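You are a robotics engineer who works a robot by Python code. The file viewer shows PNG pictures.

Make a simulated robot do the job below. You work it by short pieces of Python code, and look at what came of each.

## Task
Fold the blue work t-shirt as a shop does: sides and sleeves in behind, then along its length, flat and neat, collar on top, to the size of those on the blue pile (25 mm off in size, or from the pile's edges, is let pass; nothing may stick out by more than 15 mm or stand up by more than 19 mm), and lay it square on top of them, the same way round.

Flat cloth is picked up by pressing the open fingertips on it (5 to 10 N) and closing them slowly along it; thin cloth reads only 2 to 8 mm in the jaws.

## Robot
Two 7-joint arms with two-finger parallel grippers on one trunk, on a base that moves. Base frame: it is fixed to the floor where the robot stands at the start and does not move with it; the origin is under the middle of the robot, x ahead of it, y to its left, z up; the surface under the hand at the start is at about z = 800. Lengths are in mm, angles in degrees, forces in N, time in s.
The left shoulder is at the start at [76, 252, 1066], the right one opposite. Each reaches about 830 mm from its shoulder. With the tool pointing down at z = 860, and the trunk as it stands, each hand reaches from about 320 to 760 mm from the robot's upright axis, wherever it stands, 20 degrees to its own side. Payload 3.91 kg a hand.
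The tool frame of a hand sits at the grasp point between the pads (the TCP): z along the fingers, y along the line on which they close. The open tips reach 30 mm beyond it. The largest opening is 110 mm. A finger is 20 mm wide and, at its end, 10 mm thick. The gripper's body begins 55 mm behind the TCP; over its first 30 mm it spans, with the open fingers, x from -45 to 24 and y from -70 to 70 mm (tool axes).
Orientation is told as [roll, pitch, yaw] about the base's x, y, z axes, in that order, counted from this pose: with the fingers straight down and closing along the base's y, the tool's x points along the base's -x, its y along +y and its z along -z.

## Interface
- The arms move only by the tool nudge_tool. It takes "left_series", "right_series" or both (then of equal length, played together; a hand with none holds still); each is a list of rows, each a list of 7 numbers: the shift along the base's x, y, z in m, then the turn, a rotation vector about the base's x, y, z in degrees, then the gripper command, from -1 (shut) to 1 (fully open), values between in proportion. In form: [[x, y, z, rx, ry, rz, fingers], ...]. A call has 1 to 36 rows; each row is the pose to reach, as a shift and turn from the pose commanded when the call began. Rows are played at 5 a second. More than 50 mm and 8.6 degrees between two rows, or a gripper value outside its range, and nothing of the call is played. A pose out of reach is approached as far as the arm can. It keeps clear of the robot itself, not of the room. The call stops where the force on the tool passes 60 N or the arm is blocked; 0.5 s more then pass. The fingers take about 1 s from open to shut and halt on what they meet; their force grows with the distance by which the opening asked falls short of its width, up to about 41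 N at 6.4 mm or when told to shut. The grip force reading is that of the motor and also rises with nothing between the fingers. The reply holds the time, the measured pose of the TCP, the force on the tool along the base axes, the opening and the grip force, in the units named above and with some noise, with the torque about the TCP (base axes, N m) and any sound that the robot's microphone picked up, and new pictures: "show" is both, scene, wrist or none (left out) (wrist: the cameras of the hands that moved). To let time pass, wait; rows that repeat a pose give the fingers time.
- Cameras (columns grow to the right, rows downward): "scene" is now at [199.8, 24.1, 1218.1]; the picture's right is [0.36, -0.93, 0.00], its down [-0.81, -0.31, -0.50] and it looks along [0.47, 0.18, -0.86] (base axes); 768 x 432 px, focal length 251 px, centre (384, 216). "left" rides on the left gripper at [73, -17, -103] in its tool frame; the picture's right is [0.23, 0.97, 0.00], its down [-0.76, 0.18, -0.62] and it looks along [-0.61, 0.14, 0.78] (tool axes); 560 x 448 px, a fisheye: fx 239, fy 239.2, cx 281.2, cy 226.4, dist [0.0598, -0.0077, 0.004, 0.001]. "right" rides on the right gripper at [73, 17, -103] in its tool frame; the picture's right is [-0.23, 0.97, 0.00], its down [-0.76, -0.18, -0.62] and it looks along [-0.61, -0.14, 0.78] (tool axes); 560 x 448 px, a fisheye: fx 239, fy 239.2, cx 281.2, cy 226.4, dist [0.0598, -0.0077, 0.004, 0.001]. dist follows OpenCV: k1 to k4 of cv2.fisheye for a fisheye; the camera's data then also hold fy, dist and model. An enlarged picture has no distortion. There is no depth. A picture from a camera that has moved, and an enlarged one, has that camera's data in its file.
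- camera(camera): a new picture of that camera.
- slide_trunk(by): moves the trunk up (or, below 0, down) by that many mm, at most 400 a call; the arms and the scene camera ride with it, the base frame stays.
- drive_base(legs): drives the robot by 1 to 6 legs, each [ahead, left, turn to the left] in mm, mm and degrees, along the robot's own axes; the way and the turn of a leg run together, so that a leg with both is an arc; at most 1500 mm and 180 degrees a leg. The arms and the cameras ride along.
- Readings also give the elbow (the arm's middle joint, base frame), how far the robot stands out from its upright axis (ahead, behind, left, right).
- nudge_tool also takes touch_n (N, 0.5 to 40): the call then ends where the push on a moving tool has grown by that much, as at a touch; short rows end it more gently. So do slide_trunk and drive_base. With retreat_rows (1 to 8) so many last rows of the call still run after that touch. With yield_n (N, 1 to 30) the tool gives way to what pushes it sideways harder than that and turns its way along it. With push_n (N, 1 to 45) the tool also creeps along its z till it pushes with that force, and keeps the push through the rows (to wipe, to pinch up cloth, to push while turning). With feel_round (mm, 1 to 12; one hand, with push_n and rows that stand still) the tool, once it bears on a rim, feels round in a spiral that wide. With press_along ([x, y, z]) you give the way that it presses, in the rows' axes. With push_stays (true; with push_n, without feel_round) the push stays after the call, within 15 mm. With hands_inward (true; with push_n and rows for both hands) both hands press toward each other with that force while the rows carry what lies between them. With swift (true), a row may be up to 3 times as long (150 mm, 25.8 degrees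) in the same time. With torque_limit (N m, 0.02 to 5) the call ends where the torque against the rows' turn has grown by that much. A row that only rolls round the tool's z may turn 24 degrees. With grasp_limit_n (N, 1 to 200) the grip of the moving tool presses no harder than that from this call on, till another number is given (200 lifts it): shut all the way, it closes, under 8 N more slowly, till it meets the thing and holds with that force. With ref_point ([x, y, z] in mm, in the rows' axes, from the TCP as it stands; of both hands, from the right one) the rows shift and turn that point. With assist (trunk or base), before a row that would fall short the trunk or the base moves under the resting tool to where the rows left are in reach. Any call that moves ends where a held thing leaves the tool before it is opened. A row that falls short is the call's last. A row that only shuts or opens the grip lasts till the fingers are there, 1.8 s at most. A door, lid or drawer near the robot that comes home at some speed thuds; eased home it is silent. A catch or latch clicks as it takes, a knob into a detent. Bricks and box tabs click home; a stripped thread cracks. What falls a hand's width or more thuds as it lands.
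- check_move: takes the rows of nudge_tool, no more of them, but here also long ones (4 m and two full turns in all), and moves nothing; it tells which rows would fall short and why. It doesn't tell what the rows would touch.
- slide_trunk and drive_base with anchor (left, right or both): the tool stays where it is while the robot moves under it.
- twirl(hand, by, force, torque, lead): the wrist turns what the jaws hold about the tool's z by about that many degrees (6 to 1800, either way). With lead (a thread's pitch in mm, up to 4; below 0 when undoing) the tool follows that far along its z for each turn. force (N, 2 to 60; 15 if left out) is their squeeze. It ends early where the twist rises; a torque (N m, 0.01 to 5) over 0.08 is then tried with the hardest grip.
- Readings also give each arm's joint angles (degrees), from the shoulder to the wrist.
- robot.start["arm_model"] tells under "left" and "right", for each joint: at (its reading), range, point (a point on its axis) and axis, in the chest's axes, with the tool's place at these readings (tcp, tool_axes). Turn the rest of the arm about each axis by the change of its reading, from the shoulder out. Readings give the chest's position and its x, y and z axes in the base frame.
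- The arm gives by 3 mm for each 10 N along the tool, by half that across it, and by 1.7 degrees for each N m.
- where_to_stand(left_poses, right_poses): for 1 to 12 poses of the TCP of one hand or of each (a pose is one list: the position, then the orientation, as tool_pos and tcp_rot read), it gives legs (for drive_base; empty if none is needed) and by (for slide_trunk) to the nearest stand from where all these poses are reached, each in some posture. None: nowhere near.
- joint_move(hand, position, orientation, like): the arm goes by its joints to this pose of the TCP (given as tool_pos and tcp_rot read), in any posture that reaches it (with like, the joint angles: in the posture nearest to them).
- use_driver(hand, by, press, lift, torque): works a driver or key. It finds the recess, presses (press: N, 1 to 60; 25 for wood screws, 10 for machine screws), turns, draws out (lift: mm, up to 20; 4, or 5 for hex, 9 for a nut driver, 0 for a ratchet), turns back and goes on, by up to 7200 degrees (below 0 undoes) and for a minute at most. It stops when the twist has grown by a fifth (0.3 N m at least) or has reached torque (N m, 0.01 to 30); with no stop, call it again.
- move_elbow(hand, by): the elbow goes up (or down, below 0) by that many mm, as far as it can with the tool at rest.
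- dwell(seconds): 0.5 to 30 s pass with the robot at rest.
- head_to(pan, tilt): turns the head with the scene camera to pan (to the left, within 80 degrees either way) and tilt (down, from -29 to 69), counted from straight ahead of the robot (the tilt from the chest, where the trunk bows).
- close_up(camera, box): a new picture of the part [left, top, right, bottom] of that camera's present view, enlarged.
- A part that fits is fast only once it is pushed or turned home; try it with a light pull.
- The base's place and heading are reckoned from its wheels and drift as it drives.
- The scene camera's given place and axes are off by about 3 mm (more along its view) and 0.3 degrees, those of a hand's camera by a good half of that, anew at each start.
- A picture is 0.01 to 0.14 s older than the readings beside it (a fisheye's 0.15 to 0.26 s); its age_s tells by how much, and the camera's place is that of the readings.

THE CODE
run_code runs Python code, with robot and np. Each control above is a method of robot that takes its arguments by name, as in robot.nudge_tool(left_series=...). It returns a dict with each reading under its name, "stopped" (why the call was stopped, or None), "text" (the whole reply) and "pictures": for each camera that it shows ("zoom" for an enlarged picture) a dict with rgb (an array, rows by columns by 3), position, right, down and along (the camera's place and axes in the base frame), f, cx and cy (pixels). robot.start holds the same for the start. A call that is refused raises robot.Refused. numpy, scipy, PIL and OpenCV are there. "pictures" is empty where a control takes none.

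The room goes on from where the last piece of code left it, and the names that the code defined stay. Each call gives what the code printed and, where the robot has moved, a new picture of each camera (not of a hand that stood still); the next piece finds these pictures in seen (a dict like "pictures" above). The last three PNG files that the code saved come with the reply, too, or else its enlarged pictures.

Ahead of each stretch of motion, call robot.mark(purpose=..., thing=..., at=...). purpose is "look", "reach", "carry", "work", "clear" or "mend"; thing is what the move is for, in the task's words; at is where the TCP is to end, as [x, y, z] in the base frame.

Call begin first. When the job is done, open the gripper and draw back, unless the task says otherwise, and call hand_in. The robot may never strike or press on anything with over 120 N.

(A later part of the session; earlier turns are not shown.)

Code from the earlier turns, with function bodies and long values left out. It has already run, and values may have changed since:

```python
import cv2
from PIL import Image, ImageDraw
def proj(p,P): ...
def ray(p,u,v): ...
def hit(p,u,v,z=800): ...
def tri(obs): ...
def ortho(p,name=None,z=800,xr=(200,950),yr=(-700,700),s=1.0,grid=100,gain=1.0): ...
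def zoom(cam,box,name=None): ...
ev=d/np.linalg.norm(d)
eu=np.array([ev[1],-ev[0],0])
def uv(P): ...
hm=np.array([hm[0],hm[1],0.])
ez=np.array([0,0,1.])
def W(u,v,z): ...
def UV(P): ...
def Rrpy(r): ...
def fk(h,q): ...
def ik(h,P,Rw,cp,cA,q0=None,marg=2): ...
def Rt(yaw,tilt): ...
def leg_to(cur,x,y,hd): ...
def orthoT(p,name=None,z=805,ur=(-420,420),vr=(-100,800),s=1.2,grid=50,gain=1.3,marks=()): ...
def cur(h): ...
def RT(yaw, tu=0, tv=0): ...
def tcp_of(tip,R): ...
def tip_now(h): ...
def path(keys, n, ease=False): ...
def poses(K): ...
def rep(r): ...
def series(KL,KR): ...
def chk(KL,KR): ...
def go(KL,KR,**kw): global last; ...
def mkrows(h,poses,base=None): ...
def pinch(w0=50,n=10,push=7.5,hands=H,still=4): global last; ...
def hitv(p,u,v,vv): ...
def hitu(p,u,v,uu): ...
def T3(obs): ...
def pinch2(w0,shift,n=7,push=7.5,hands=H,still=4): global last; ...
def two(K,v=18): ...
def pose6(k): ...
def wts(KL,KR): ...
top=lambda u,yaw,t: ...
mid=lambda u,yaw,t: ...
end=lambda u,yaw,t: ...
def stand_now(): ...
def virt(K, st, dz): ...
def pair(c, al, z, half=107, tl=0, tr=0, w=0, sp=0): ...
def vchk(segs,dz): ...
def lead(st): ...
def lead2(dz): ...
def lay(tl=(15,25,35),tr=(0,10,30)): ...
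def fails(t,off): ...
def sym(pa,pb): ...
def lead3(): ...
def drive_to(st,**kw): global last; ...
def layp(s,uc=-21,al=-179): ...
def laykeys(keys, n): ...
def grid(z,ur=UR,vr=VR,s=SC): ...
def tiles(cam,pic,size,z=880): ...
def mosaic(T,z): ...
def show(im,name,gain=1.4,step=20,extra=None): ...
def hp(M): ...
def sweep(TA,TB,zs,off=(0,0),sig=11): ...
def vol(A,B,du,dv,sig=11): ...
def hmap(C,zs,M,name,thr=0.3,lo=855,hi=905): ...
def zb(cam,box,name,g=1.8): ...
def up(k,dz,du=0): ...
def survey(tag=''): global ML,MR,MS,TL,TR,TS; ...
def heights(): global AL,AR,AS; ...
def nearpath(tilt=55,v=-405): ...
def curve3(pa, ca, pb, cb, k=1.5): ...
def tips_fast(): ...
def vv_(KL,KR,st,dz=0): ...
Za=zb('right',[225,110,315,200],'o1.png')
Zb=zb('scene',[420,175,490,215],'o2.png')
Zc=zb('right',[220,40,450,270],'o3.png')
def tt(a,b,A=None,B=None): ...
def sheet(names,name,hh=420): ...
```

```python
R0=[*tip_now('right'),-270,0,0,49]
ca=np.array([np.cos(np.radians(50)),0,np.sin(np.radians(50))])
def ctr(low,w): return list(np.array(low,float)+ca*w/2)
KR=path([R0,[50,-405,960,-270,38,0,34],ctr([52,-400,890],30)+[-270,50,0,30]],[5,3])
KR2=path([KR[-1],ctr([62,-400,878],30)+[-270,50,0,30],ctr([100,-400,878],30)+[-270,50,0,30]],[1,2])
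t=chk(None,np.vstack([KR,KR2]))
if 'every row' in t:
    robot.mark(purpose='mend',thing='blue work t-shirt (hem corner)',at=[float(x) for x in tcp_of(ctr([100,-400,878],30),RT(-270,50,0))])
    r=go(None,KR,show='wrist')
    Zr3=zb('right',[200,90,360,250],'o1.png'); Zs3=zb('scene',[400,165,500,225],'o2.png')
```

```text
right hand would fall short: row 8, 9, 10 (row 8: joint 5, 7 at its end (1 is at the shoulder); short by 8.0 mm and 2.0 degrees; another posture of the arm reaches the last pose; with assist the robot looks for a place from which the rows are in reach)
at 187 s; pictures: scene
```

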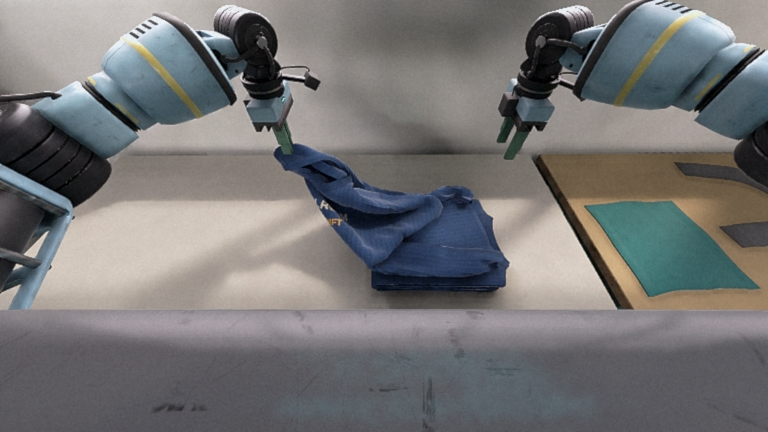

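```python
for yaw,tu,tv in ((-270,45,0),(-260,50,0),(-260,48,8),(-270,48,10),(-255,50,0),(-270,50,-8)):
    KR=path([R0,[50,-405,960,yaw,tu*.76,tv,34],ctr([52,-400,890],30)+[yaw,tu,tv,30],ctr([62,-400,878],30)+[yaw,tu,tv,30],ctr([100,-400,878],30)+[yaw,tu,tv,30]],[5,3,1,2])
    print(yaw,tu,tv,end=': '); chk(None,KR)
```

```text
-270 45 0: every row is in reach
-260 50 0: right hand would fall short: row 8, 9, 10 (row 8: joint 5, 7 at its end (1 is at the shoulder); short by 7.0 mm and 2.0 degrees; another posture of the arm reaches the last pose; with assist the robot looks for a place from which the rows are in reach)
-260 48 8: every row is in reach
-270 48 10: every row is in reach
-255 50 0: right hand would fall short: row 8, 9, 10 (row 8: joint 5 at its end (1 is at the shoulder); short by 8.0 mm and 2.0 degrees; another posture of the arm reaches the last pose; with assist the robot looks for a place from which the rows are in reach)
-270 50 -8: right hand would fall short: row 8, 9, 10 (row 8: joint 5, 7 at its end (1 is at the shoulder); short by 11.0 mm and 2.0 degrees; another posture of the arm reaches the last pose; with assist the robot looks for a place from which the rows are in reach)
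at 187 s; pictures: scene
```

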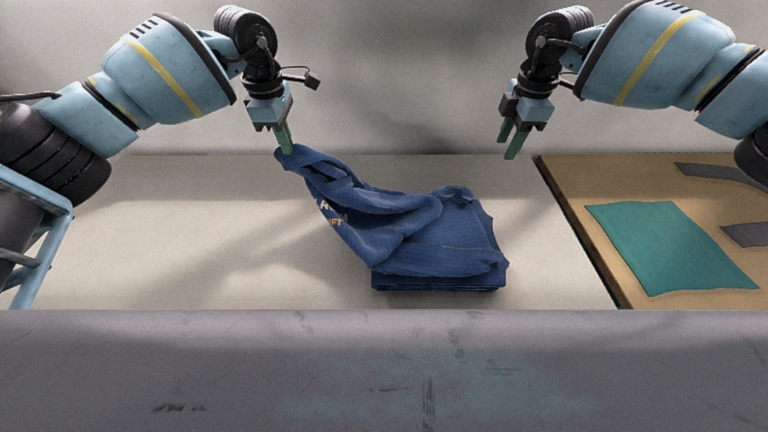

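```python
ORI=[-270,47,6]
ca=np.array([np.cos(np.radians(47)),0,np.sin(np.radians(47))])
KR=path([R0,[50,-405,960,-270,36,5,34],ctr([52,-400,890],30)+ORI+[30]],[5,3])
t=chk(None,np.vstack([KR,path([KR[-1],ctr([100,-400,878],30)+ORI+[30]],2)]))
if 'every row' in t:
    robot.mark(purpose='mend',thing='blue work t-shirt (hem corner)',at=[float(x) for x in tcp_of(ctr([100,-400,878],30),RT(*ORI))])
    r=go(None,KR,show='wrist')
    Zr3=zb('right',[200,90,360,250],'o1.png'); Zs3=zb('scene',[400,165,500,225],'o2.png')
```

```text
every row is in reach
stopped None t 188.8
left tip [  73.3   60.2 1069.9] rot [-0.1, 0.3, 80.9] F(uvz) [ 1.2  1.  -1.3] w 4.4 g 27.3 q [95.6, 29.5, -78.1, 71.9, -95.7, 98.8, -48.4]
right tip [  62.4 -400.6  901. ] rot [-47.4, -5.4, 83.4] F(uvz) [-0.3  0.4  0.2] w 31.2 g 0.0 q [71.7, 53.3, -92.0, 106.7, -161.5, 49.1, 172.5]
at 190 s; pictures: scene, right, o1.png, o2.png
```

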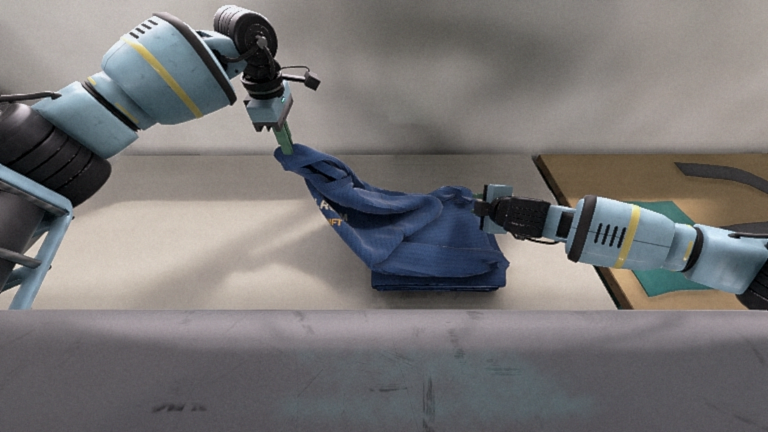

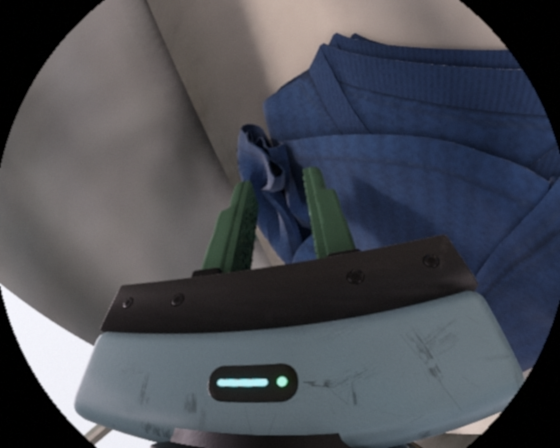

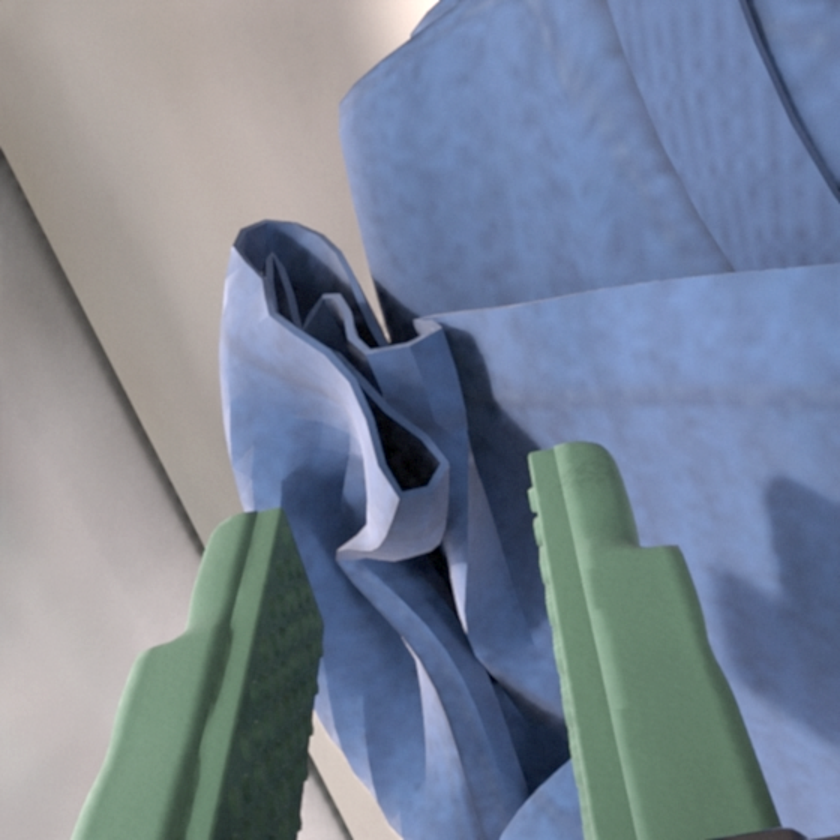

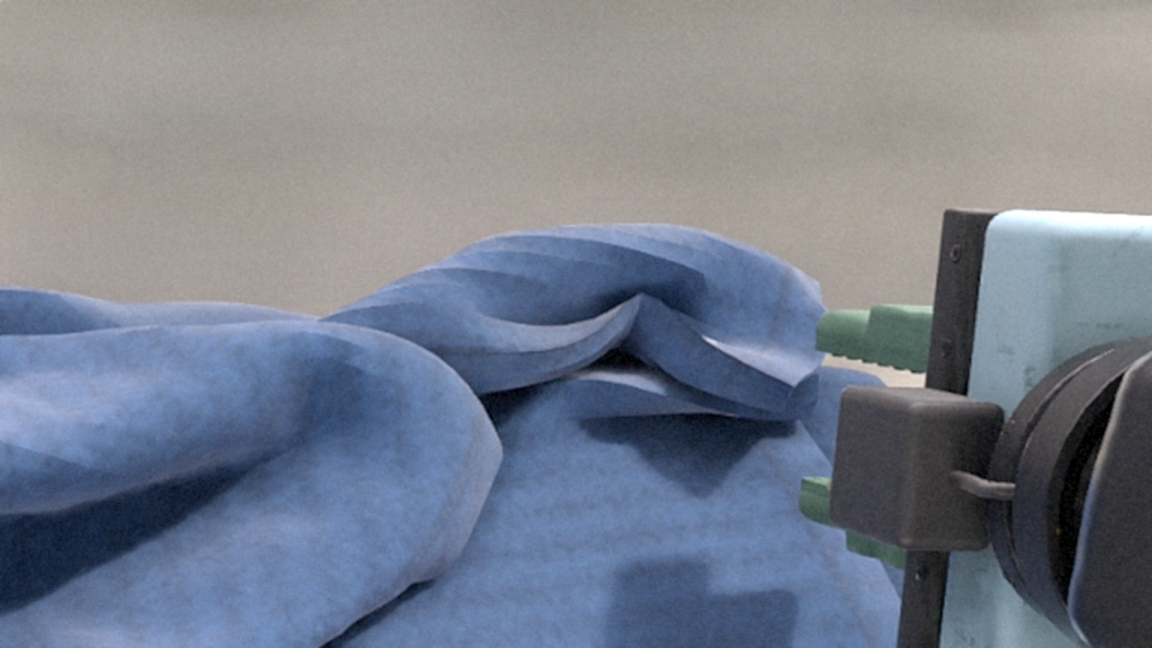

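```python
for a,b in (((527,300),(402,492)),((545,297),(428,488)),((532,281),(445,463)),((443,186),(440,325)),((345,528),(338,552)),((116,190),(236,245)),((510,480),(470,455))):
    tt(a,b,Za,Zr3)
P_,R_=cur('right')
for nm,o in (('low',[0,15.6,-30]),('up',[0,-15.6,-30])):
    for sx in (-10,10):
        X=P_+R_.apply([sx,o[1],o[2]]); print(nm,sx,UV(X),proj(Zr3,X)*1.5)
```

```text
(527, 300) (402, 492) (array([  82.8, -396.7,  888.8]), array([1.5, 1.5]))
(545, 297) (428, 488) (array([  80.3, -395.7,  885.6]), array([1.2, 1.2]))
(532, 281) (445, 463) (array([  82. , -396.6,  879.9]), array([1.4, 1.4]))
(443, 186) (440, 325) (array([  93.7, -409.7,  864.3]), array([1.1, 1.1]))
(345, 528) (338, 552) (array([ 122.2, -365.7,  881.9]), array([0.6, 0.6]))
(116, 190) (236, 245) (array([ 144.2, -420.3,  865.9]), array([2.4, 2.4]))
(510, 480) (470, 455) (array([  99. , -369.3,  861.4]), array([9.7, 9.7]))
low -10 [  52.3 -410.   888.6] [525.3 450.8]
low 10 [  51.4 -390.1  890.5] [549.9 580.6]
up -10 [  73.5 -411.2  911.5] [294.4 500.5]
up 10 [  72.6 -391.3  913.4] [335.9 622.9]
at 190 s; pictures: none, as the robot has not moved
```

```python
R1_=[*tip_now('right')]+ORI+[30]
c1=ctr([98,-398,875],30)
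KR=path([R1_,ctr([66,-398,875],30)+ORI+[30],c1+ORI+[30],[c1[0]-2,c1[1],c1[2]-2]+ORI+[0],[c1[0]-2,c1[1],c1[2]-2]+ORI+[0]],[2,3,4,2])
r=go(None,KR,show='wrist')
Zr3=zb('right',[200,90,360,250],'o1.png')
```

```text
stopped None t 193.2
left tip [  73.2   60.4 1069.7] rot [-0.1, 0.3, 80.9] F(uvz) [ 1.1  0.9 -1.5] w 4.4 g 26.5 q [95.5, 29.4, -78.1, 71.8, -95.7, 98.8, -48.5]
right tip [ 105.8 -397.6  883.6] rot [-46.8, -5.4, 83.1] F(uvz) [ 0.  -0.2  0. ] w 1.7 g 40.8 q [60.0, 46.1, -74.5, 94.8, -157.3, 47.7, 157.1]
at 193 s; pictures: scene, right, o1.png
```

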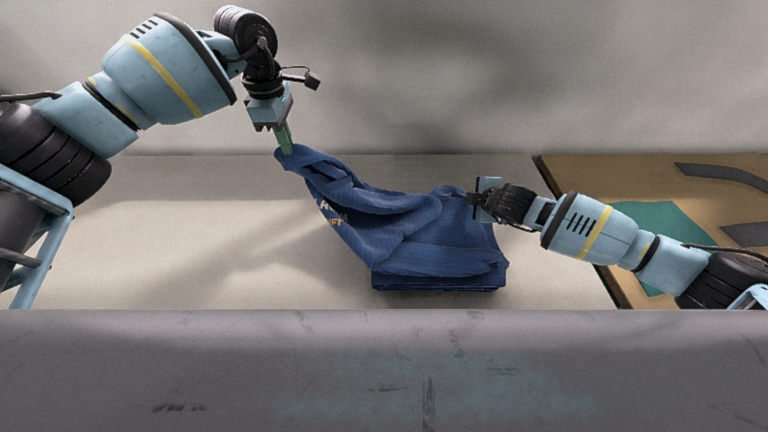

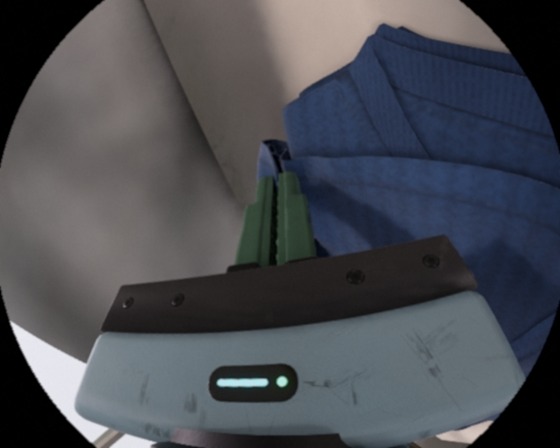

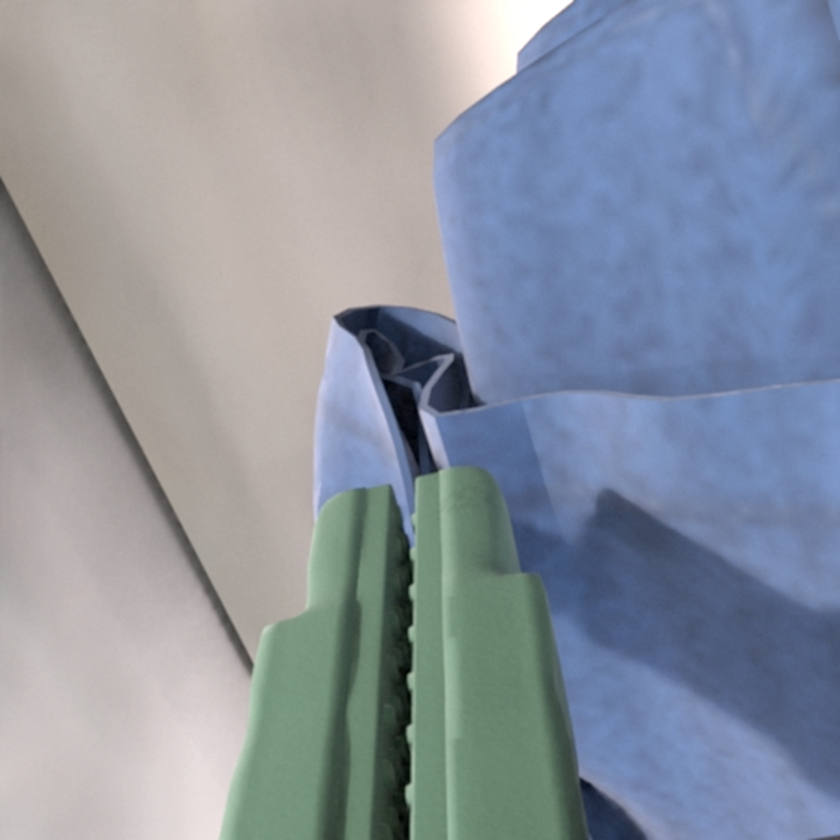

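```python
L1=[*tip_now('left'),90,0,0,0]; R1_=[*tip_now('right')]+ORI+[0]
KL=path([L1,[65,110,1090,90,0,0,0],[40,165,1130,90,0,0,0],[-10,180,1250,90,0,0,0],[-30,180,1365,90,0,0,0]],[4,4,4,4])
KR=path([R1_,[95,-408,990,-270,25,3,0],[50,-420,1120,-270,0,0,0],[-10,-425,1260,-270,0,0,0],[-30,-425,1380,-270,0,0,0]],[4,4,4,4])
t=chk(KL,KR)
if 'every row' in t:
    robot.mark(purpose='mend',thing='blue work t-shirt (hang it open)',at=[float(x) for x in W(-30,180,1395)])
    r=go(KL,KR,show='both')
    Zs3=zb('scene',[150,0,620,320],'o2.png')
```

```text
every row is in reach
stopped None t 197.7
left tip [ -29.9  179.7 1365.2] rot [0.1, -0.1, 81.2] F(uvz) [ 1.1  0.8 -1.9] w 4.4 g 26.8 q [147.7, 38.6, -114.1, 68.8, -58.2, 111.8, -61.7]
right tip [ -29.5 -425.2 1380. ] rot [-0.2, 0.2, 80.6] F(uvz) [-0.2  0.3 -0.1] w 1.7 g 41.2 q [147.0, 33.2, -110.4, 67.8, -55.8, 112.2, 124.5]
at 198 s; pictures: scene, right, left, o2.png
```

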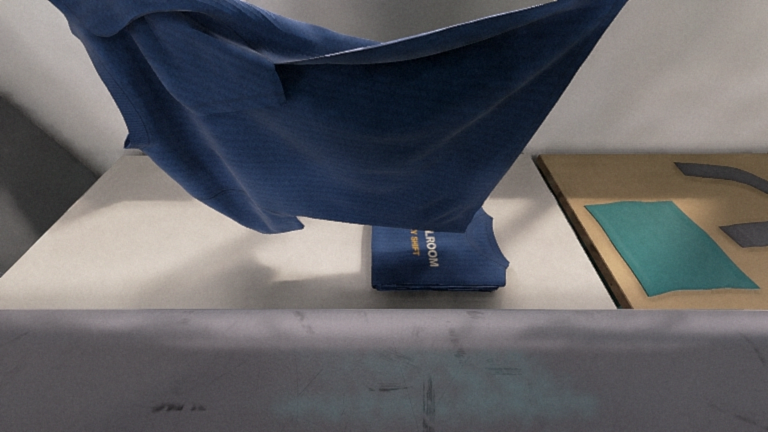

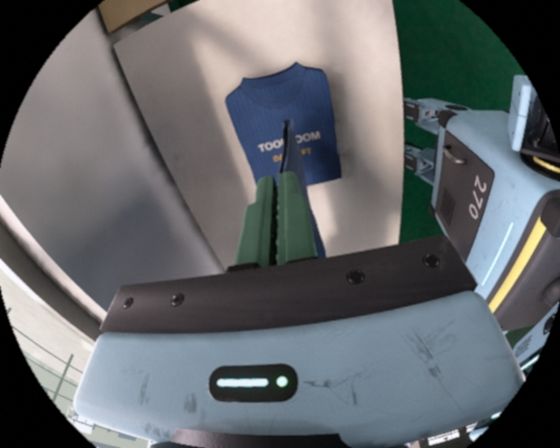

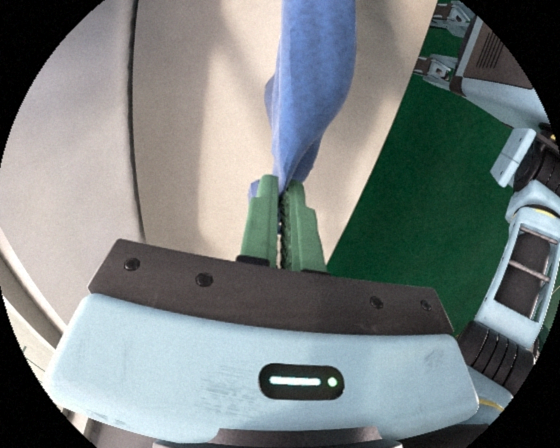

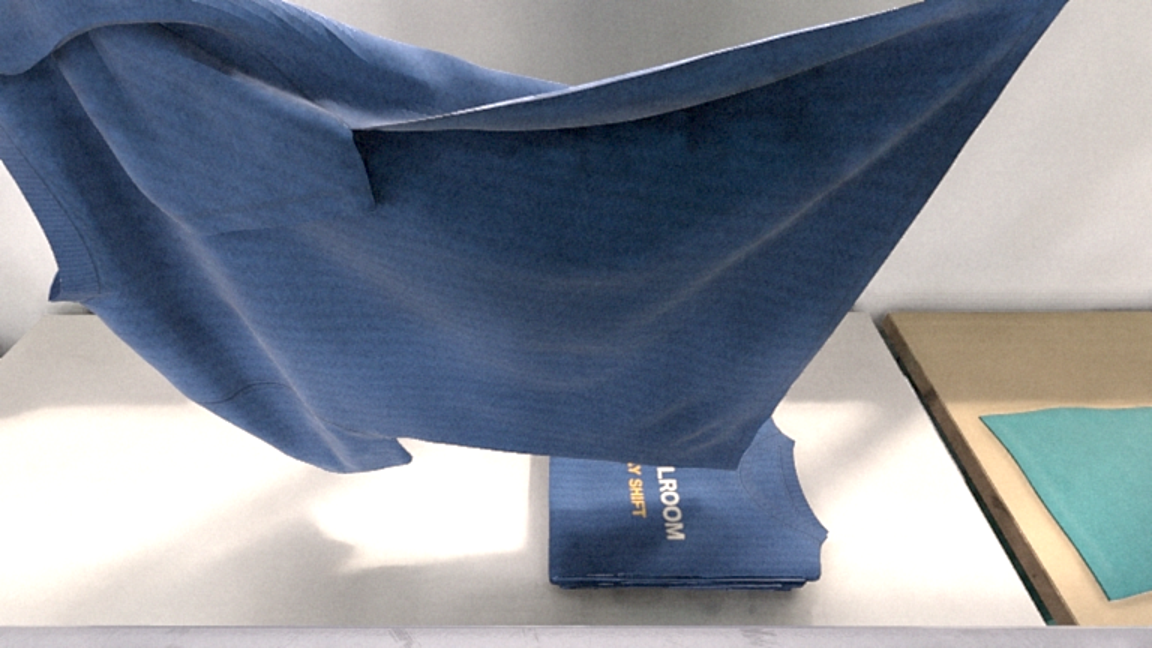

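```python
Sh=robot.camera(camera='scene')['pictures']['scene']
def orthoU(p,name,uu,vr=(-500,300),zr=(780,1420),s=1.4,gain=1.8,marks=()):
    vs=np.arange(vr[1],vr[0],-1/s); zs_=np.arange(zr[1],zr[0],-1/s)
    Z_,V=np.meshgrid(zs_,vs,indexing='ij')
    P=hm+uu*eu+V[...,None]*ev+Z_[...,None]*ez
    q=proj(p,P).astype(np.float32)
    im=cv2.remap(p['rgb'],q[...,0],q[...,1],cv2.INTER_CUBIC)
    I=Image.fromarray(np.clip((im/255.)**0.7*255*gain/1.5,0,255).astype(np.uint8)); D=ImageDraw.Draw(I,'RGBA')
    for z in range(int(np.ceil(zr[0]/50))*50,int(zr[1])+1,50):
        D.line([(0,(zr[1]-z)*s),(I.width,(zr[1]-z)*s)],fill=(255,255,0,50)); D.text((2,(zr[1]-z)*s),str(z),fill=(255,0,0))
    for y in range(int(np.ceil(vr[0]/50))*50,int(vr[1])+1,50):
        D.line([((vr[1]-y)*s,0),((vr[1]-y)*s,I.height)],fill=(255,255,0,50)); D.text(((vr[1]-y)*s+2,2),str(y),fill=(255,0,0))
    for m in marks:
        a,b=(vr[1]-m[1])*s,(zr[1]-m[2])*s; D.ellipse([a-4,b-4,a+4,b+4],outline=(255,0,0,255))
    I.save(name)
orthoU(Sh,'o1.png',-30,marks=[tip_now('left'),tip_now('right')])
Zl=zb('left',[200,0,400,220],'o2.png')
```

```text
at 200 s; pictures: o1.png, o2.png
```

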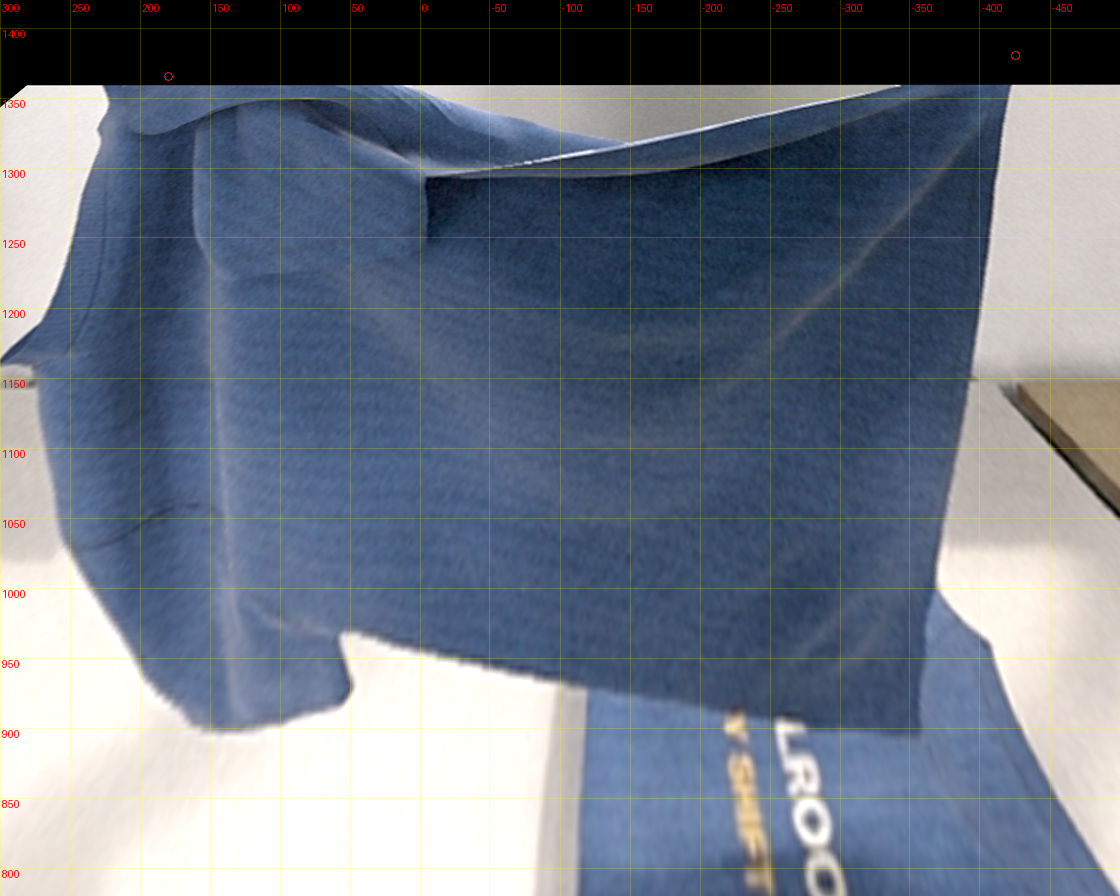

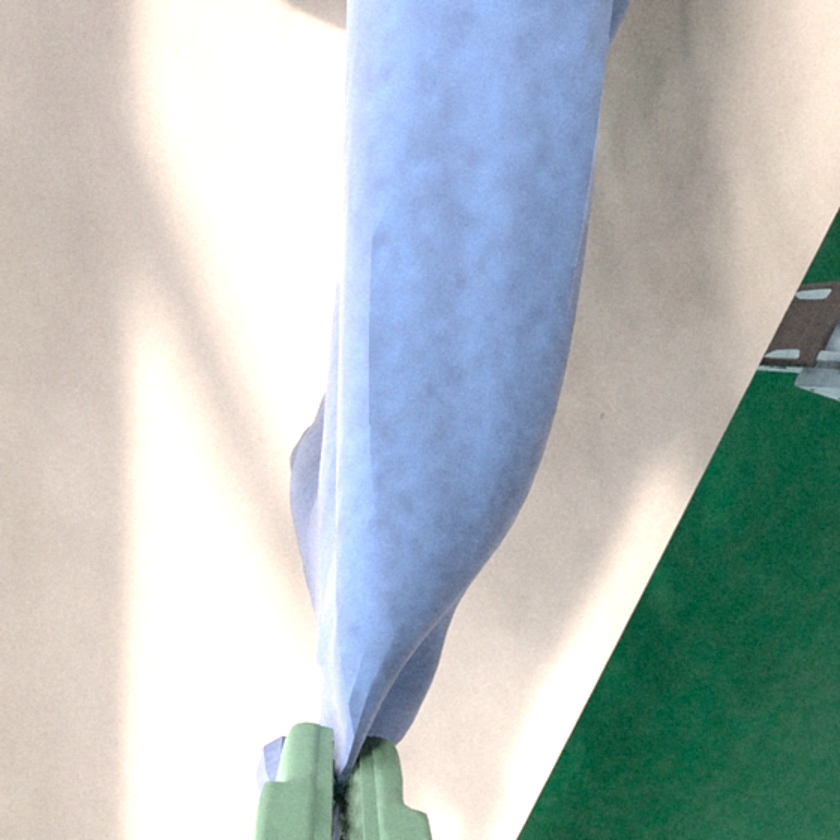

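```python
st=[-560,310,0]
dvv=st[1]-stand_now()[1]; duu=st[0]-stand_now()[0]
l=tip_now('left')+[duu,dvv,0]; rr=tip_now('right')+[duu,dvv,0]; print(l,rr)
vl,vr=635,17
def both(keys,n):
    K=path(keys,n); return K[:,:7],K[:,7:]
keys=[[*l,90,0,0,0,*rr,-270,0,0,0],
 [40,vl,1270,90,10,0,0, 40,vr,1275,-270,10,0,0],
 [-60,vl,1050,90,10,0,0, -60,vr,1050,-270,10,0,0],
 [-290,vl,835,90,25,0,0, -305,vr,812,-270,35,0,0],
 [-290,vl,835,90,25,0,0, -320,vr,850,-270,10,0,42],
 [-290,vl,835,90,25,0,0, -205,vr+26,801,-260,0,0,42],
 [-150,vl+10,1000,90,0,0,0, -150,vr+15,1000,-270,0,0,0],
 [-220,vl+10,1330,90,0,0,0, -220,vr+15,1330,-270,0,0,0],
 [40,vl+10,1060,90,0,0,0, 40,vr+15,1060,-270,0,0,0],
 [-225,vl+10,816,90,38,0,0, -225,vr+15,816,-270,38,0,0]]
KL,KR=both(keys,[3,3,4,2,2,3,4,4,4])
print(vv_(KL,KR,st))
```

```text
[-106.9  640.9 1365.2] [-106.5   36.  1380. ]
left hand would fall short: row 10, 29 (row 10: joint 5 at its end (1 is at the shoulder); short by 6.0 mm and 0.0 degrees; another posture of the arm reaches the last pose; with assist the robot looks for a place from which the rows are in reach)
right hand would fall short: row 10, 11, 29 (row 10: joint 5, 7 at its end (1 is at the shoulder); short by 76.0 mm and 5.0 degrees; another posture of the arm reaches the last pose; with assist the robot looks for a place from which the rows are in reach)
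at 200 s; pictures: scene
```

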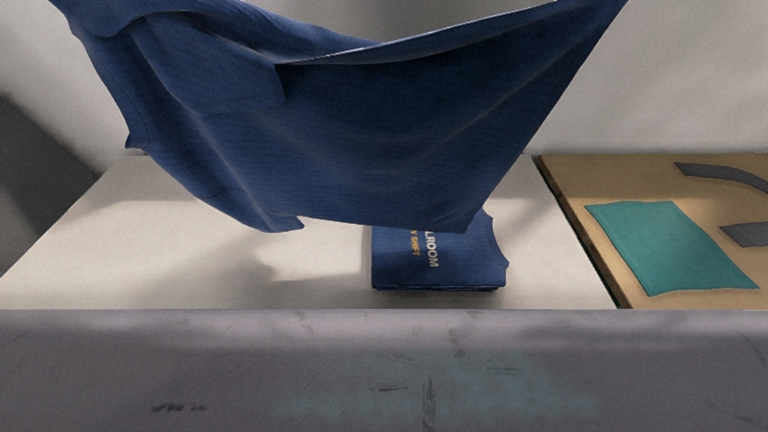

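```python
def trial(su,un,t1,t2,dz=0,u1=-305):
    st=[su,310,0]; dvv=st[1]-stand_now()[1]; duu=st[0]-stand_now()[0]
    l=tip_now('left')+[duu,dvv,dz]; rr=tip_now('right')+[duu,dvv,dz]
    keys=[[*l,90,0,0,0,*rr,-270,0,0,0],
     [u1+335,vl,1270,90,12,0,0, u1+335,vr,1275,-270,12,0,0],
     [u1+240,vl,1050,90,10,0,0, u1+240,vr,1050,-270,10,0,0],
     [u1+15,vl,835,90,t1,0,0, u1,vr,812,-270,t1,0,0],
     [u1+15,vl,835,90,t1,0,0, u1+5,vr,850,-270,5,0,42],
     [u1+15,vl,835,90,t1,0,0, u1+100,vr+26,801,-260,0,0,42],
     [un+30,vl+10,1000,90,0,0,0, un+30,vr+15,1000,-270,0,0,0],
     [un,vl+10,1330,90,0,0,0, un,vr+15,1330,-270,0,0,0],
     [un+260,vl+10,1060,90,5,0,0, un+260,vr+15,1060,-270,5,0,0],
     [un-5,vl+10,816,90,t2,0,0, un-5,vr+15,816,-270,t2,0,0]]
    KL,KR=both(keys,[3,3,4,2,2,3,4,4,4])
    print(su,un,t1,t2,dz,u1,vv_(KL,KR,st,dz))
trial(-620,-200,20,38); trial(-620,-200,15,32); trial(-600,-150,12,38,u1=-290); trial(-620,-200,25,38,dz=-100)
```

```text
-620 -200 20 38 0 -305 left hand would fall short: row 3, 25 (row 3: the arm is stretched; short by 5.0 mm and 0.0 degrees; another posture of the arm reaches the last pose; with assist the robot looks for a place from which the rows are in reach)
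right hand would fall short: row 25, 29 (row 25: the arm is stretched; short by 18.0 mm and 0.0 degrees; another posture of the arm reaches the last pose; with assist the robot looks for a place from which the rows are in reach)
-620 -200 15 32 0 -305 left hand would fall short: row 3, 25 (row 3: the arm is stretched; short by 5.0 mm and 0.0 degrees; another posture of the arm reaches the last pose; with assist the robot looks for a place from which the rows are in reach)
right hand would fall short: row 25 (row 25: the arm is stretched; short by 18.0 mm and 0.0 degrees; another posture of the arm reaches the last pose; with assist the robot looks for a place from which the rows are in reach)
-600 -150 12 38 0 -290 left hand would fall short: row 25 (row 25: the arm is stretched; short by 82.0 mm and 1.0 degrees; another posture of the arm reaches the last pose; with assist the robot looks for a place from which the rows are in reach)
right hand would fall short: row 25, 29 (row 25: the arm is stretched; short by 70.0 mm and 1.0 degrees; another posture of the arm reaches the last pose; with assist the robot looks for a place from which the rows are in reach)
-620 -200 25 38 -100 -305 left hand would fall short: row 2, 3, 4, 25 (row 2: the arm is stretched; short by 3.0 mm and 0.0 degrees; another posture of the arm reaches the last pose; with assist the robot looks for a place from which the rows are in reach)
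right hand would fall short: row 3, 4, 25, 26, 27, 28, 29 (row 3: the arm is stretched; short by 66.0 mm and 4.0 degrees; another posture of the arm reaches the last pose; with assist the robot looks for a place from which the rows are in reach)
at 200 s; pictures: scene
```

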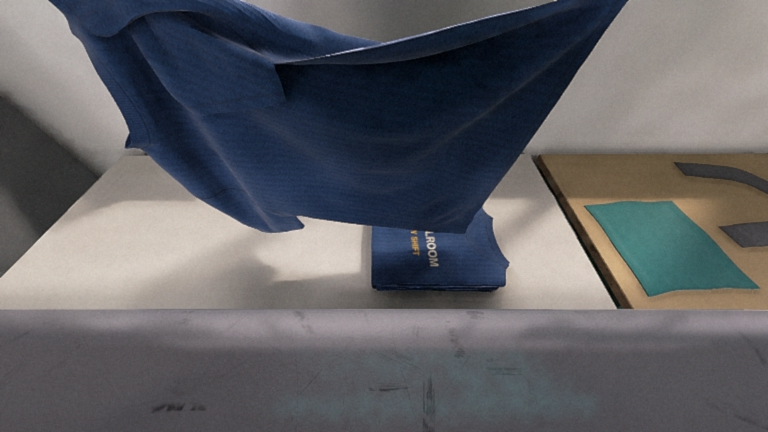

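```python
def trial(su,un,t1,t2,yr,u1=-305,t3=15):
    st=[su,310,0]; dvv=st[1]-stand_now()[1]; duu=st[0]-stand_now()[0]
    l=tip_now('left')+[duu,dvv,0]; rr=tip_now('right')+[duu,dvv,0]
    keys=[[*l,90,0,0,0,*rr,-270,0,0,0],
     [u1+335,vl,1270,90,16,0,0, u1+335,vr,1275,-270,16,0,0],
     [u1+240,vl,1050,90,12,0,0, u1+240,vr,1050,-270,12,0,0],
     [u1+15,vl,835,90,t1,0,0, u1,vr,812,-270,t1,0,0],
     [u1+15,vl,835,90,t1,0,0, u1+5,vr,850,-270,5,0,42],
     [u1+15,vl,835,90,t1,0,0, u1+100,vr+26,801,yr+10,0,0,42],
     [un+30,vl+10,1000,90,0,0,0, un+30,vr+15,1000,yr,0,0,0],
     [un,vl+10,1330,90,0,0,0, un,vr+15,1330,yr,0,0,0],
     [un+260,vl+10,1060,90,t3,0,0, un+260,vr+15,1060,yr,t3,0,0],
     [un-5,vl+10,816,90,t2,0,0, un-5,vr+15,816,yr,t2,0,0]]
    KL,KR=both(keys,[3,3,4,2,4,3,4,4,4])
    print(su,un,t1,t2,yr,u1,vv_(KL,KR,st))
trial(-615,-200,20,34,-270); trial(-615,-200,20,38,-90); trial(-615,-190,24,36,-270,t3=20)
```

```text
-615 -200 20 34 -270 -305 every row is in reach
-615 -200 20 38 -90 -305 left hand would fall short: row 31 (row 31: joint 5 at its end (1 is at the shoulder); short by 19.0 mm and 1.0 degrees; another posture of the arm reaches the last pose; with assist the robot looks for a place from which the rows are in reach)
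right hand would fall short: row 31 (row 31: joint 5 at its end (1 is at the shoulder); short by 31.0 mm and 2.0 degrees; another posture of the arm reaches the last pose; with assist the robot looks for a place from which the rows are in reach)
-615 -190 24 36 -270 -305 right hand would fall short: row 31 (row 31: joint 5, 7 at its end (1 is at the shoulder); short by 7.0 mm and 1.0 degrees; another posture of the arm reaches the last pose; with assist the robot looks for a place from which the rows are in reach)
at 200 s; pictures: scene
```

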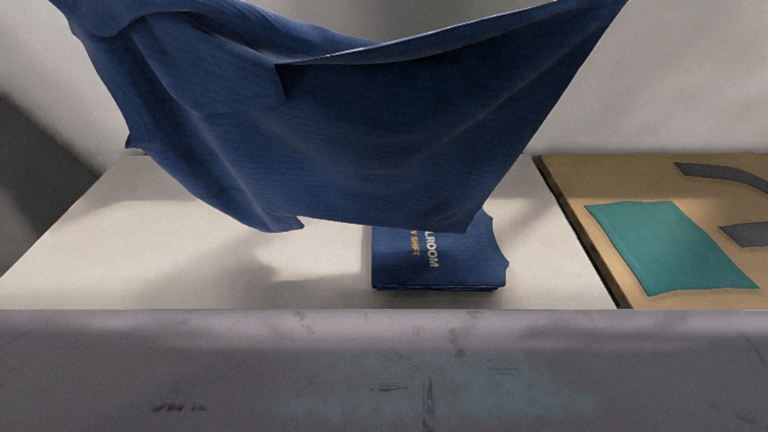

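```python
robot.mark(purpose='mend',thing='blue work t-shirt (to the free table)',at=[float(x) for x in W(-160,640,1395)])
r=drive_to([-615,310,0])
u1=-305
keys=[[*tip_now('left'),90,0,0,0,*tip_now('right'),-270,0,0,0],
     [u1+335,vl,1275,90,16,0,0, u1+335,vr,1290,-270,16,0,0],
     [u1+240,vl,1050,90,12,0,0, u1+240,vr,1050,-270,12,0,0],
     [u1+15,vl,835,90,20,0,0, u1,vr,810,-270,20,0,0]]
KL,KR=both(keys,[7,8,11]); t=chk(KL,KR)
```

```text
leg [-132.3  461.2    0.1]
stopped None t 204.8
left tip [-165.7  642.  1365.5] rot [0.0, -0.1, 81.3] F(uvz) [ 1.1  0.9 -1.7] w 4.4 g 26.0 q [147.7, 38.7, -114.0, 68.8, -58.2, 111.8, -61.7]
right tip [-164.2   36.9 1380.6] rot [-0.2, 0.1, 80.8] F(uvz) [-0.1  0.4 -0.2] w 1.7 g 41.1 q [147.0, 33.2, -110.4, 67.9, -55.8, 112.2, 124.4]
stand [-623.3  312.9    0.1]
every row is in reach
at 205 s; pictures: scene, right, left
```

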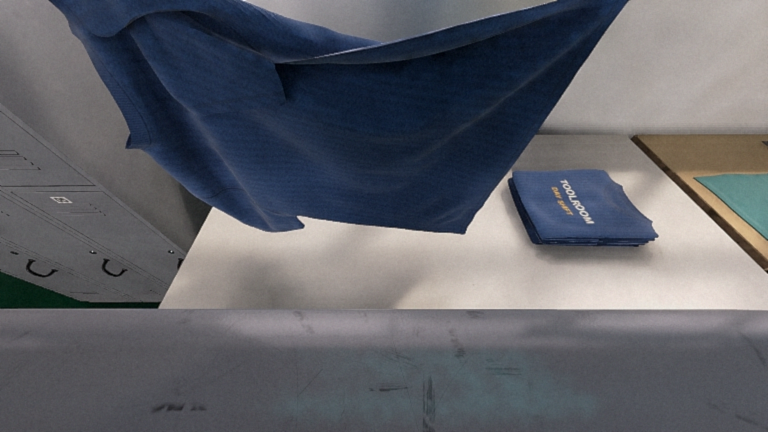

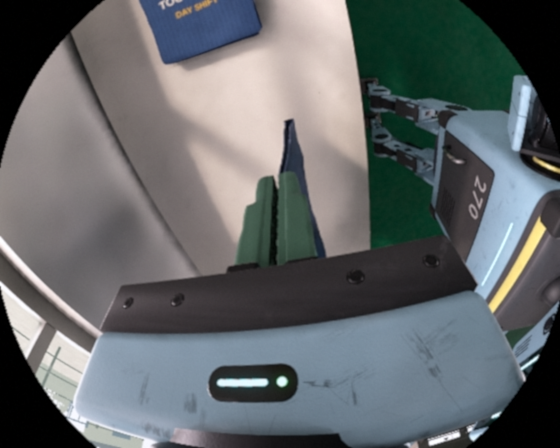

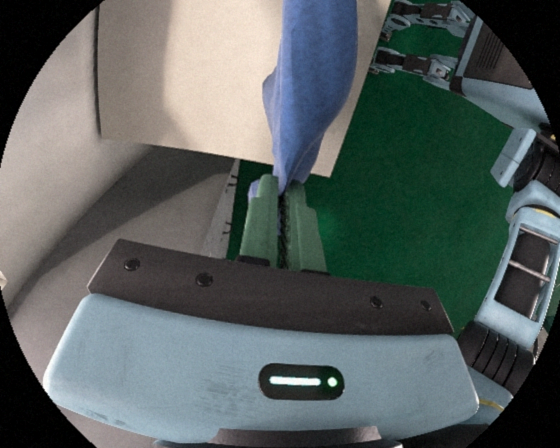

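```python
robot.mark(purpose='mend',thing='blue work t-shirt (lay it flat)',at=[float(x) for x in tcp_of([u1,vr,810],RT(-270,20,0))])
r=go(KL,KR,show='both')
Sx=robot.camera(camera='scene')['pictures']['scene']
orthoT(Sx,'o1.png',z=803,ur=(-380,300),vr=(-120,820),s=1.2)
```

```text
stopped None t 211.9
left tip [-289.4  635.1  834.2] rot [-19.9, 0.3, 80.9] F(uvz) [ 1.   1.1 -0.6] w 4.4 g 26.4 q [86.3, 69.5, -122.6, 127.7, -146.8, 54.3, -8.7]
right tip [-304.1   17.7  809.7] rot [-20.0, 0.0, 80.8] F(uvz) [-0.2 -0.1  1.2] w 1.7 g 41.0 q [64.5, 66.8, -103.6, 128.0, -153.1, 61.3, 172.3]
at 212 s; pictures: scene, right, left, o1.png
```

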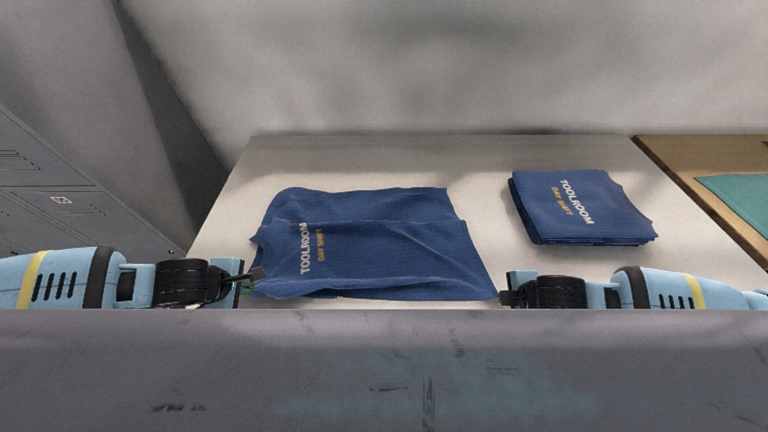

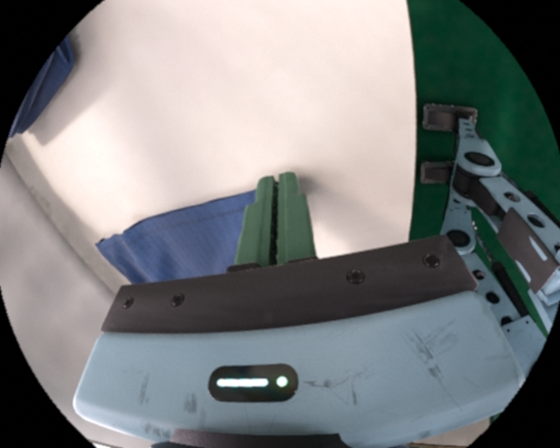

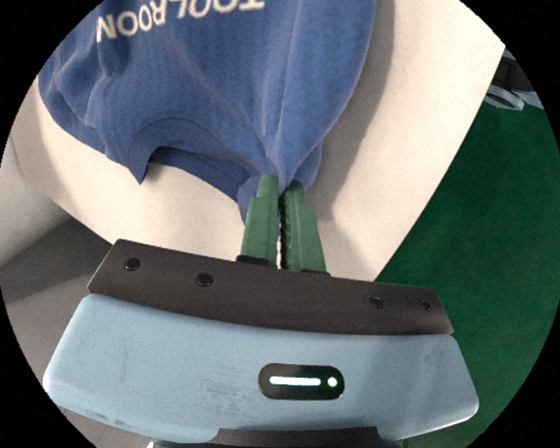

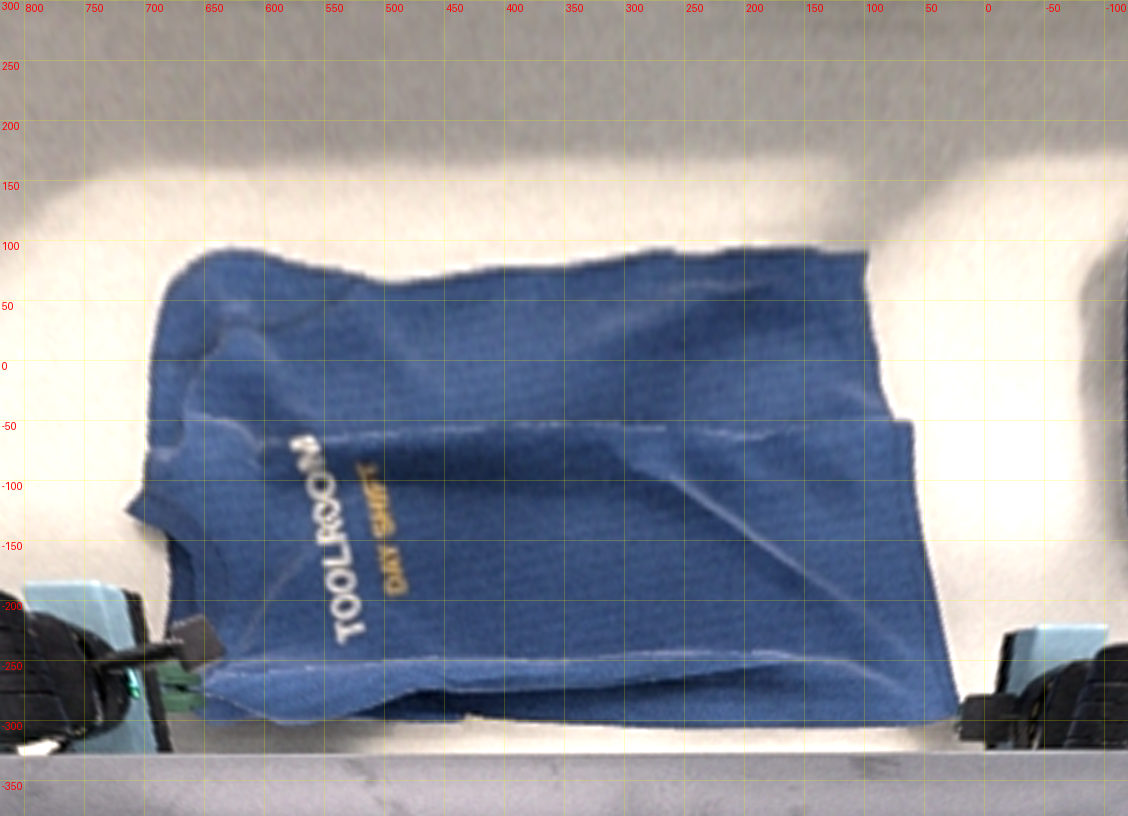

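```python
R1_=[*tip_now('right'),-270,20,0,0]
KR=path([R1_,[-307,17,813,-270,19,0,28],[-305,20,850,-268,10,0,40],[-250,42,860,-263,3,0,42],[-210,58,838,-259,0,0,42]],[2,2,2,2])
t=chk(None,KR)
robot.mark(purpose='mend',thing='blue work t-shirt (regrip the hem at the side fold)',at=[float(x) for x in W(-210,58,831)])
r=go(None,KR,show='wrist')
Rx=robot.camera(camera='right')['pictures']['right']; Sx=robot.camera(camera='scene')['pictures']['scene']
orthoT(Rx,'o1.png',z=802,ur=(-360,-60),vr=(-40,200),s=3,grid=20,marks=[tip_now('right')])
orthoT(Sx,'o2.png',z=802,ur=(-380,150),vr=(-120,820),s=1.2)
```

```text
every row is in reach
stopped None t 214.4
left tip [-289.1  635.3  834.7] rot [-19.9, 0.3, 80.9] F(uvz) [ 0.8  1.1 -0.6] w 4.4 g 26.5 q [86.5, 69.5, -122.6, 127.7, -146.6, 54.3, -8.9]
right tip [-210.3   58.2  837.8] rot [0.0, 0.0, 91.7] F(uvz) [ 0.  -0.1  0.3] w 43.2 g 0.2 q [75.5, 49.1, -94.3, 102.7, -110.2, 72.7, 136.7]
at 214 s; pictures: scene, right, o1.png, o2.png
```

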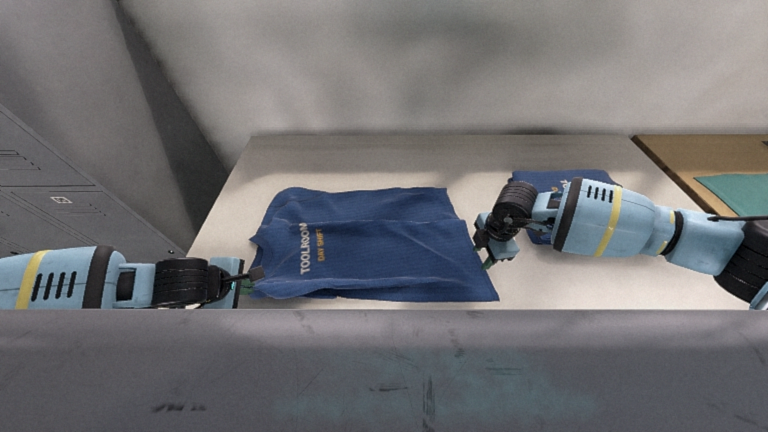

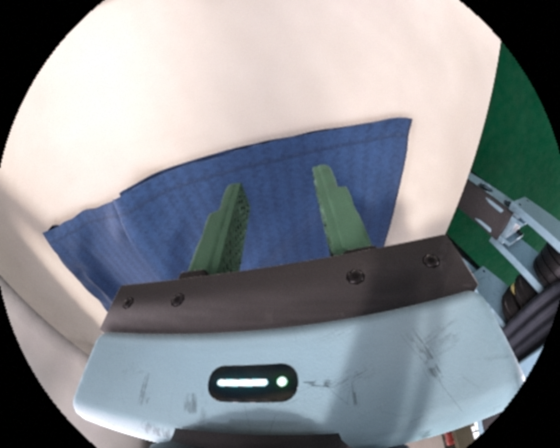

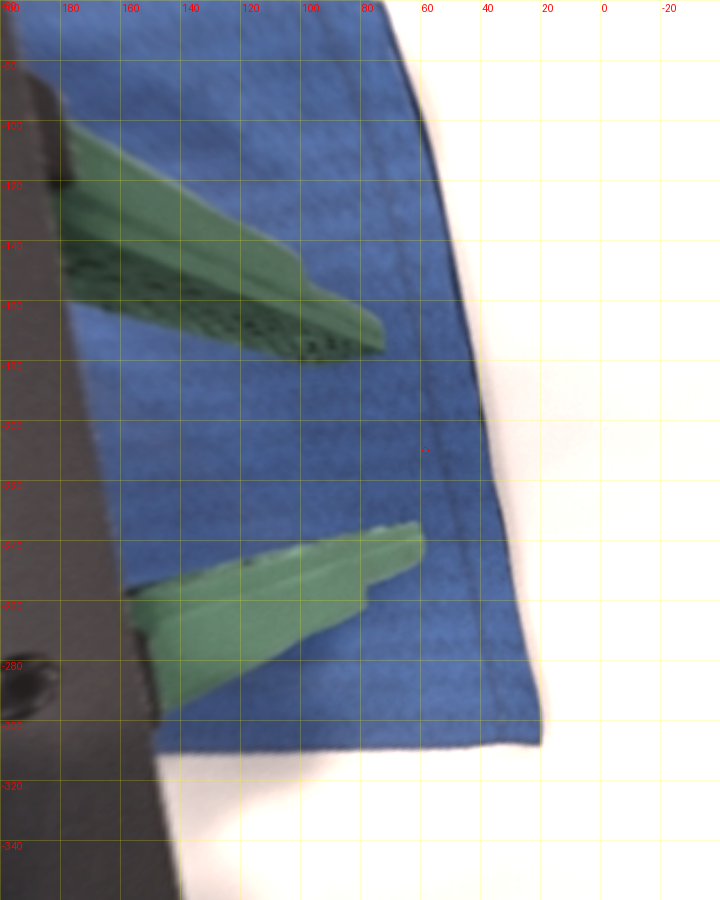

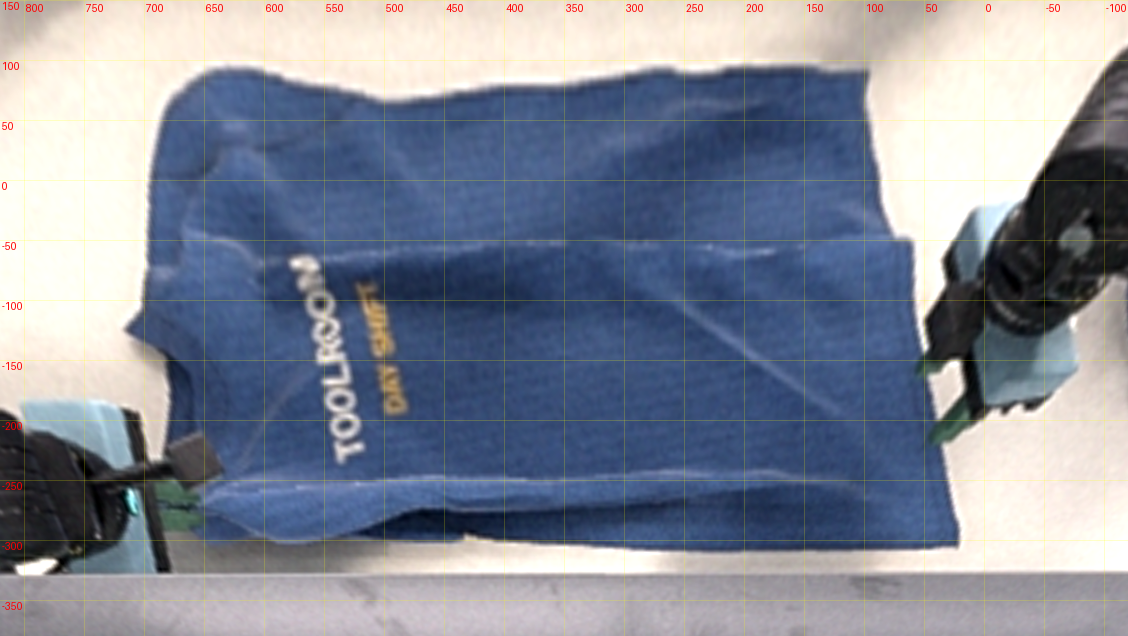

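```python
Zq=zb('right',[330,95,430,195],'o1.png'); Zq2=zb('scene',[240,255,400,310],'o2.png'); Zq3=zb('right',[90,120,270,260],'o3.png')
```

```text
at 214 s; pictures: o1.png, o2.png, o3.png
```

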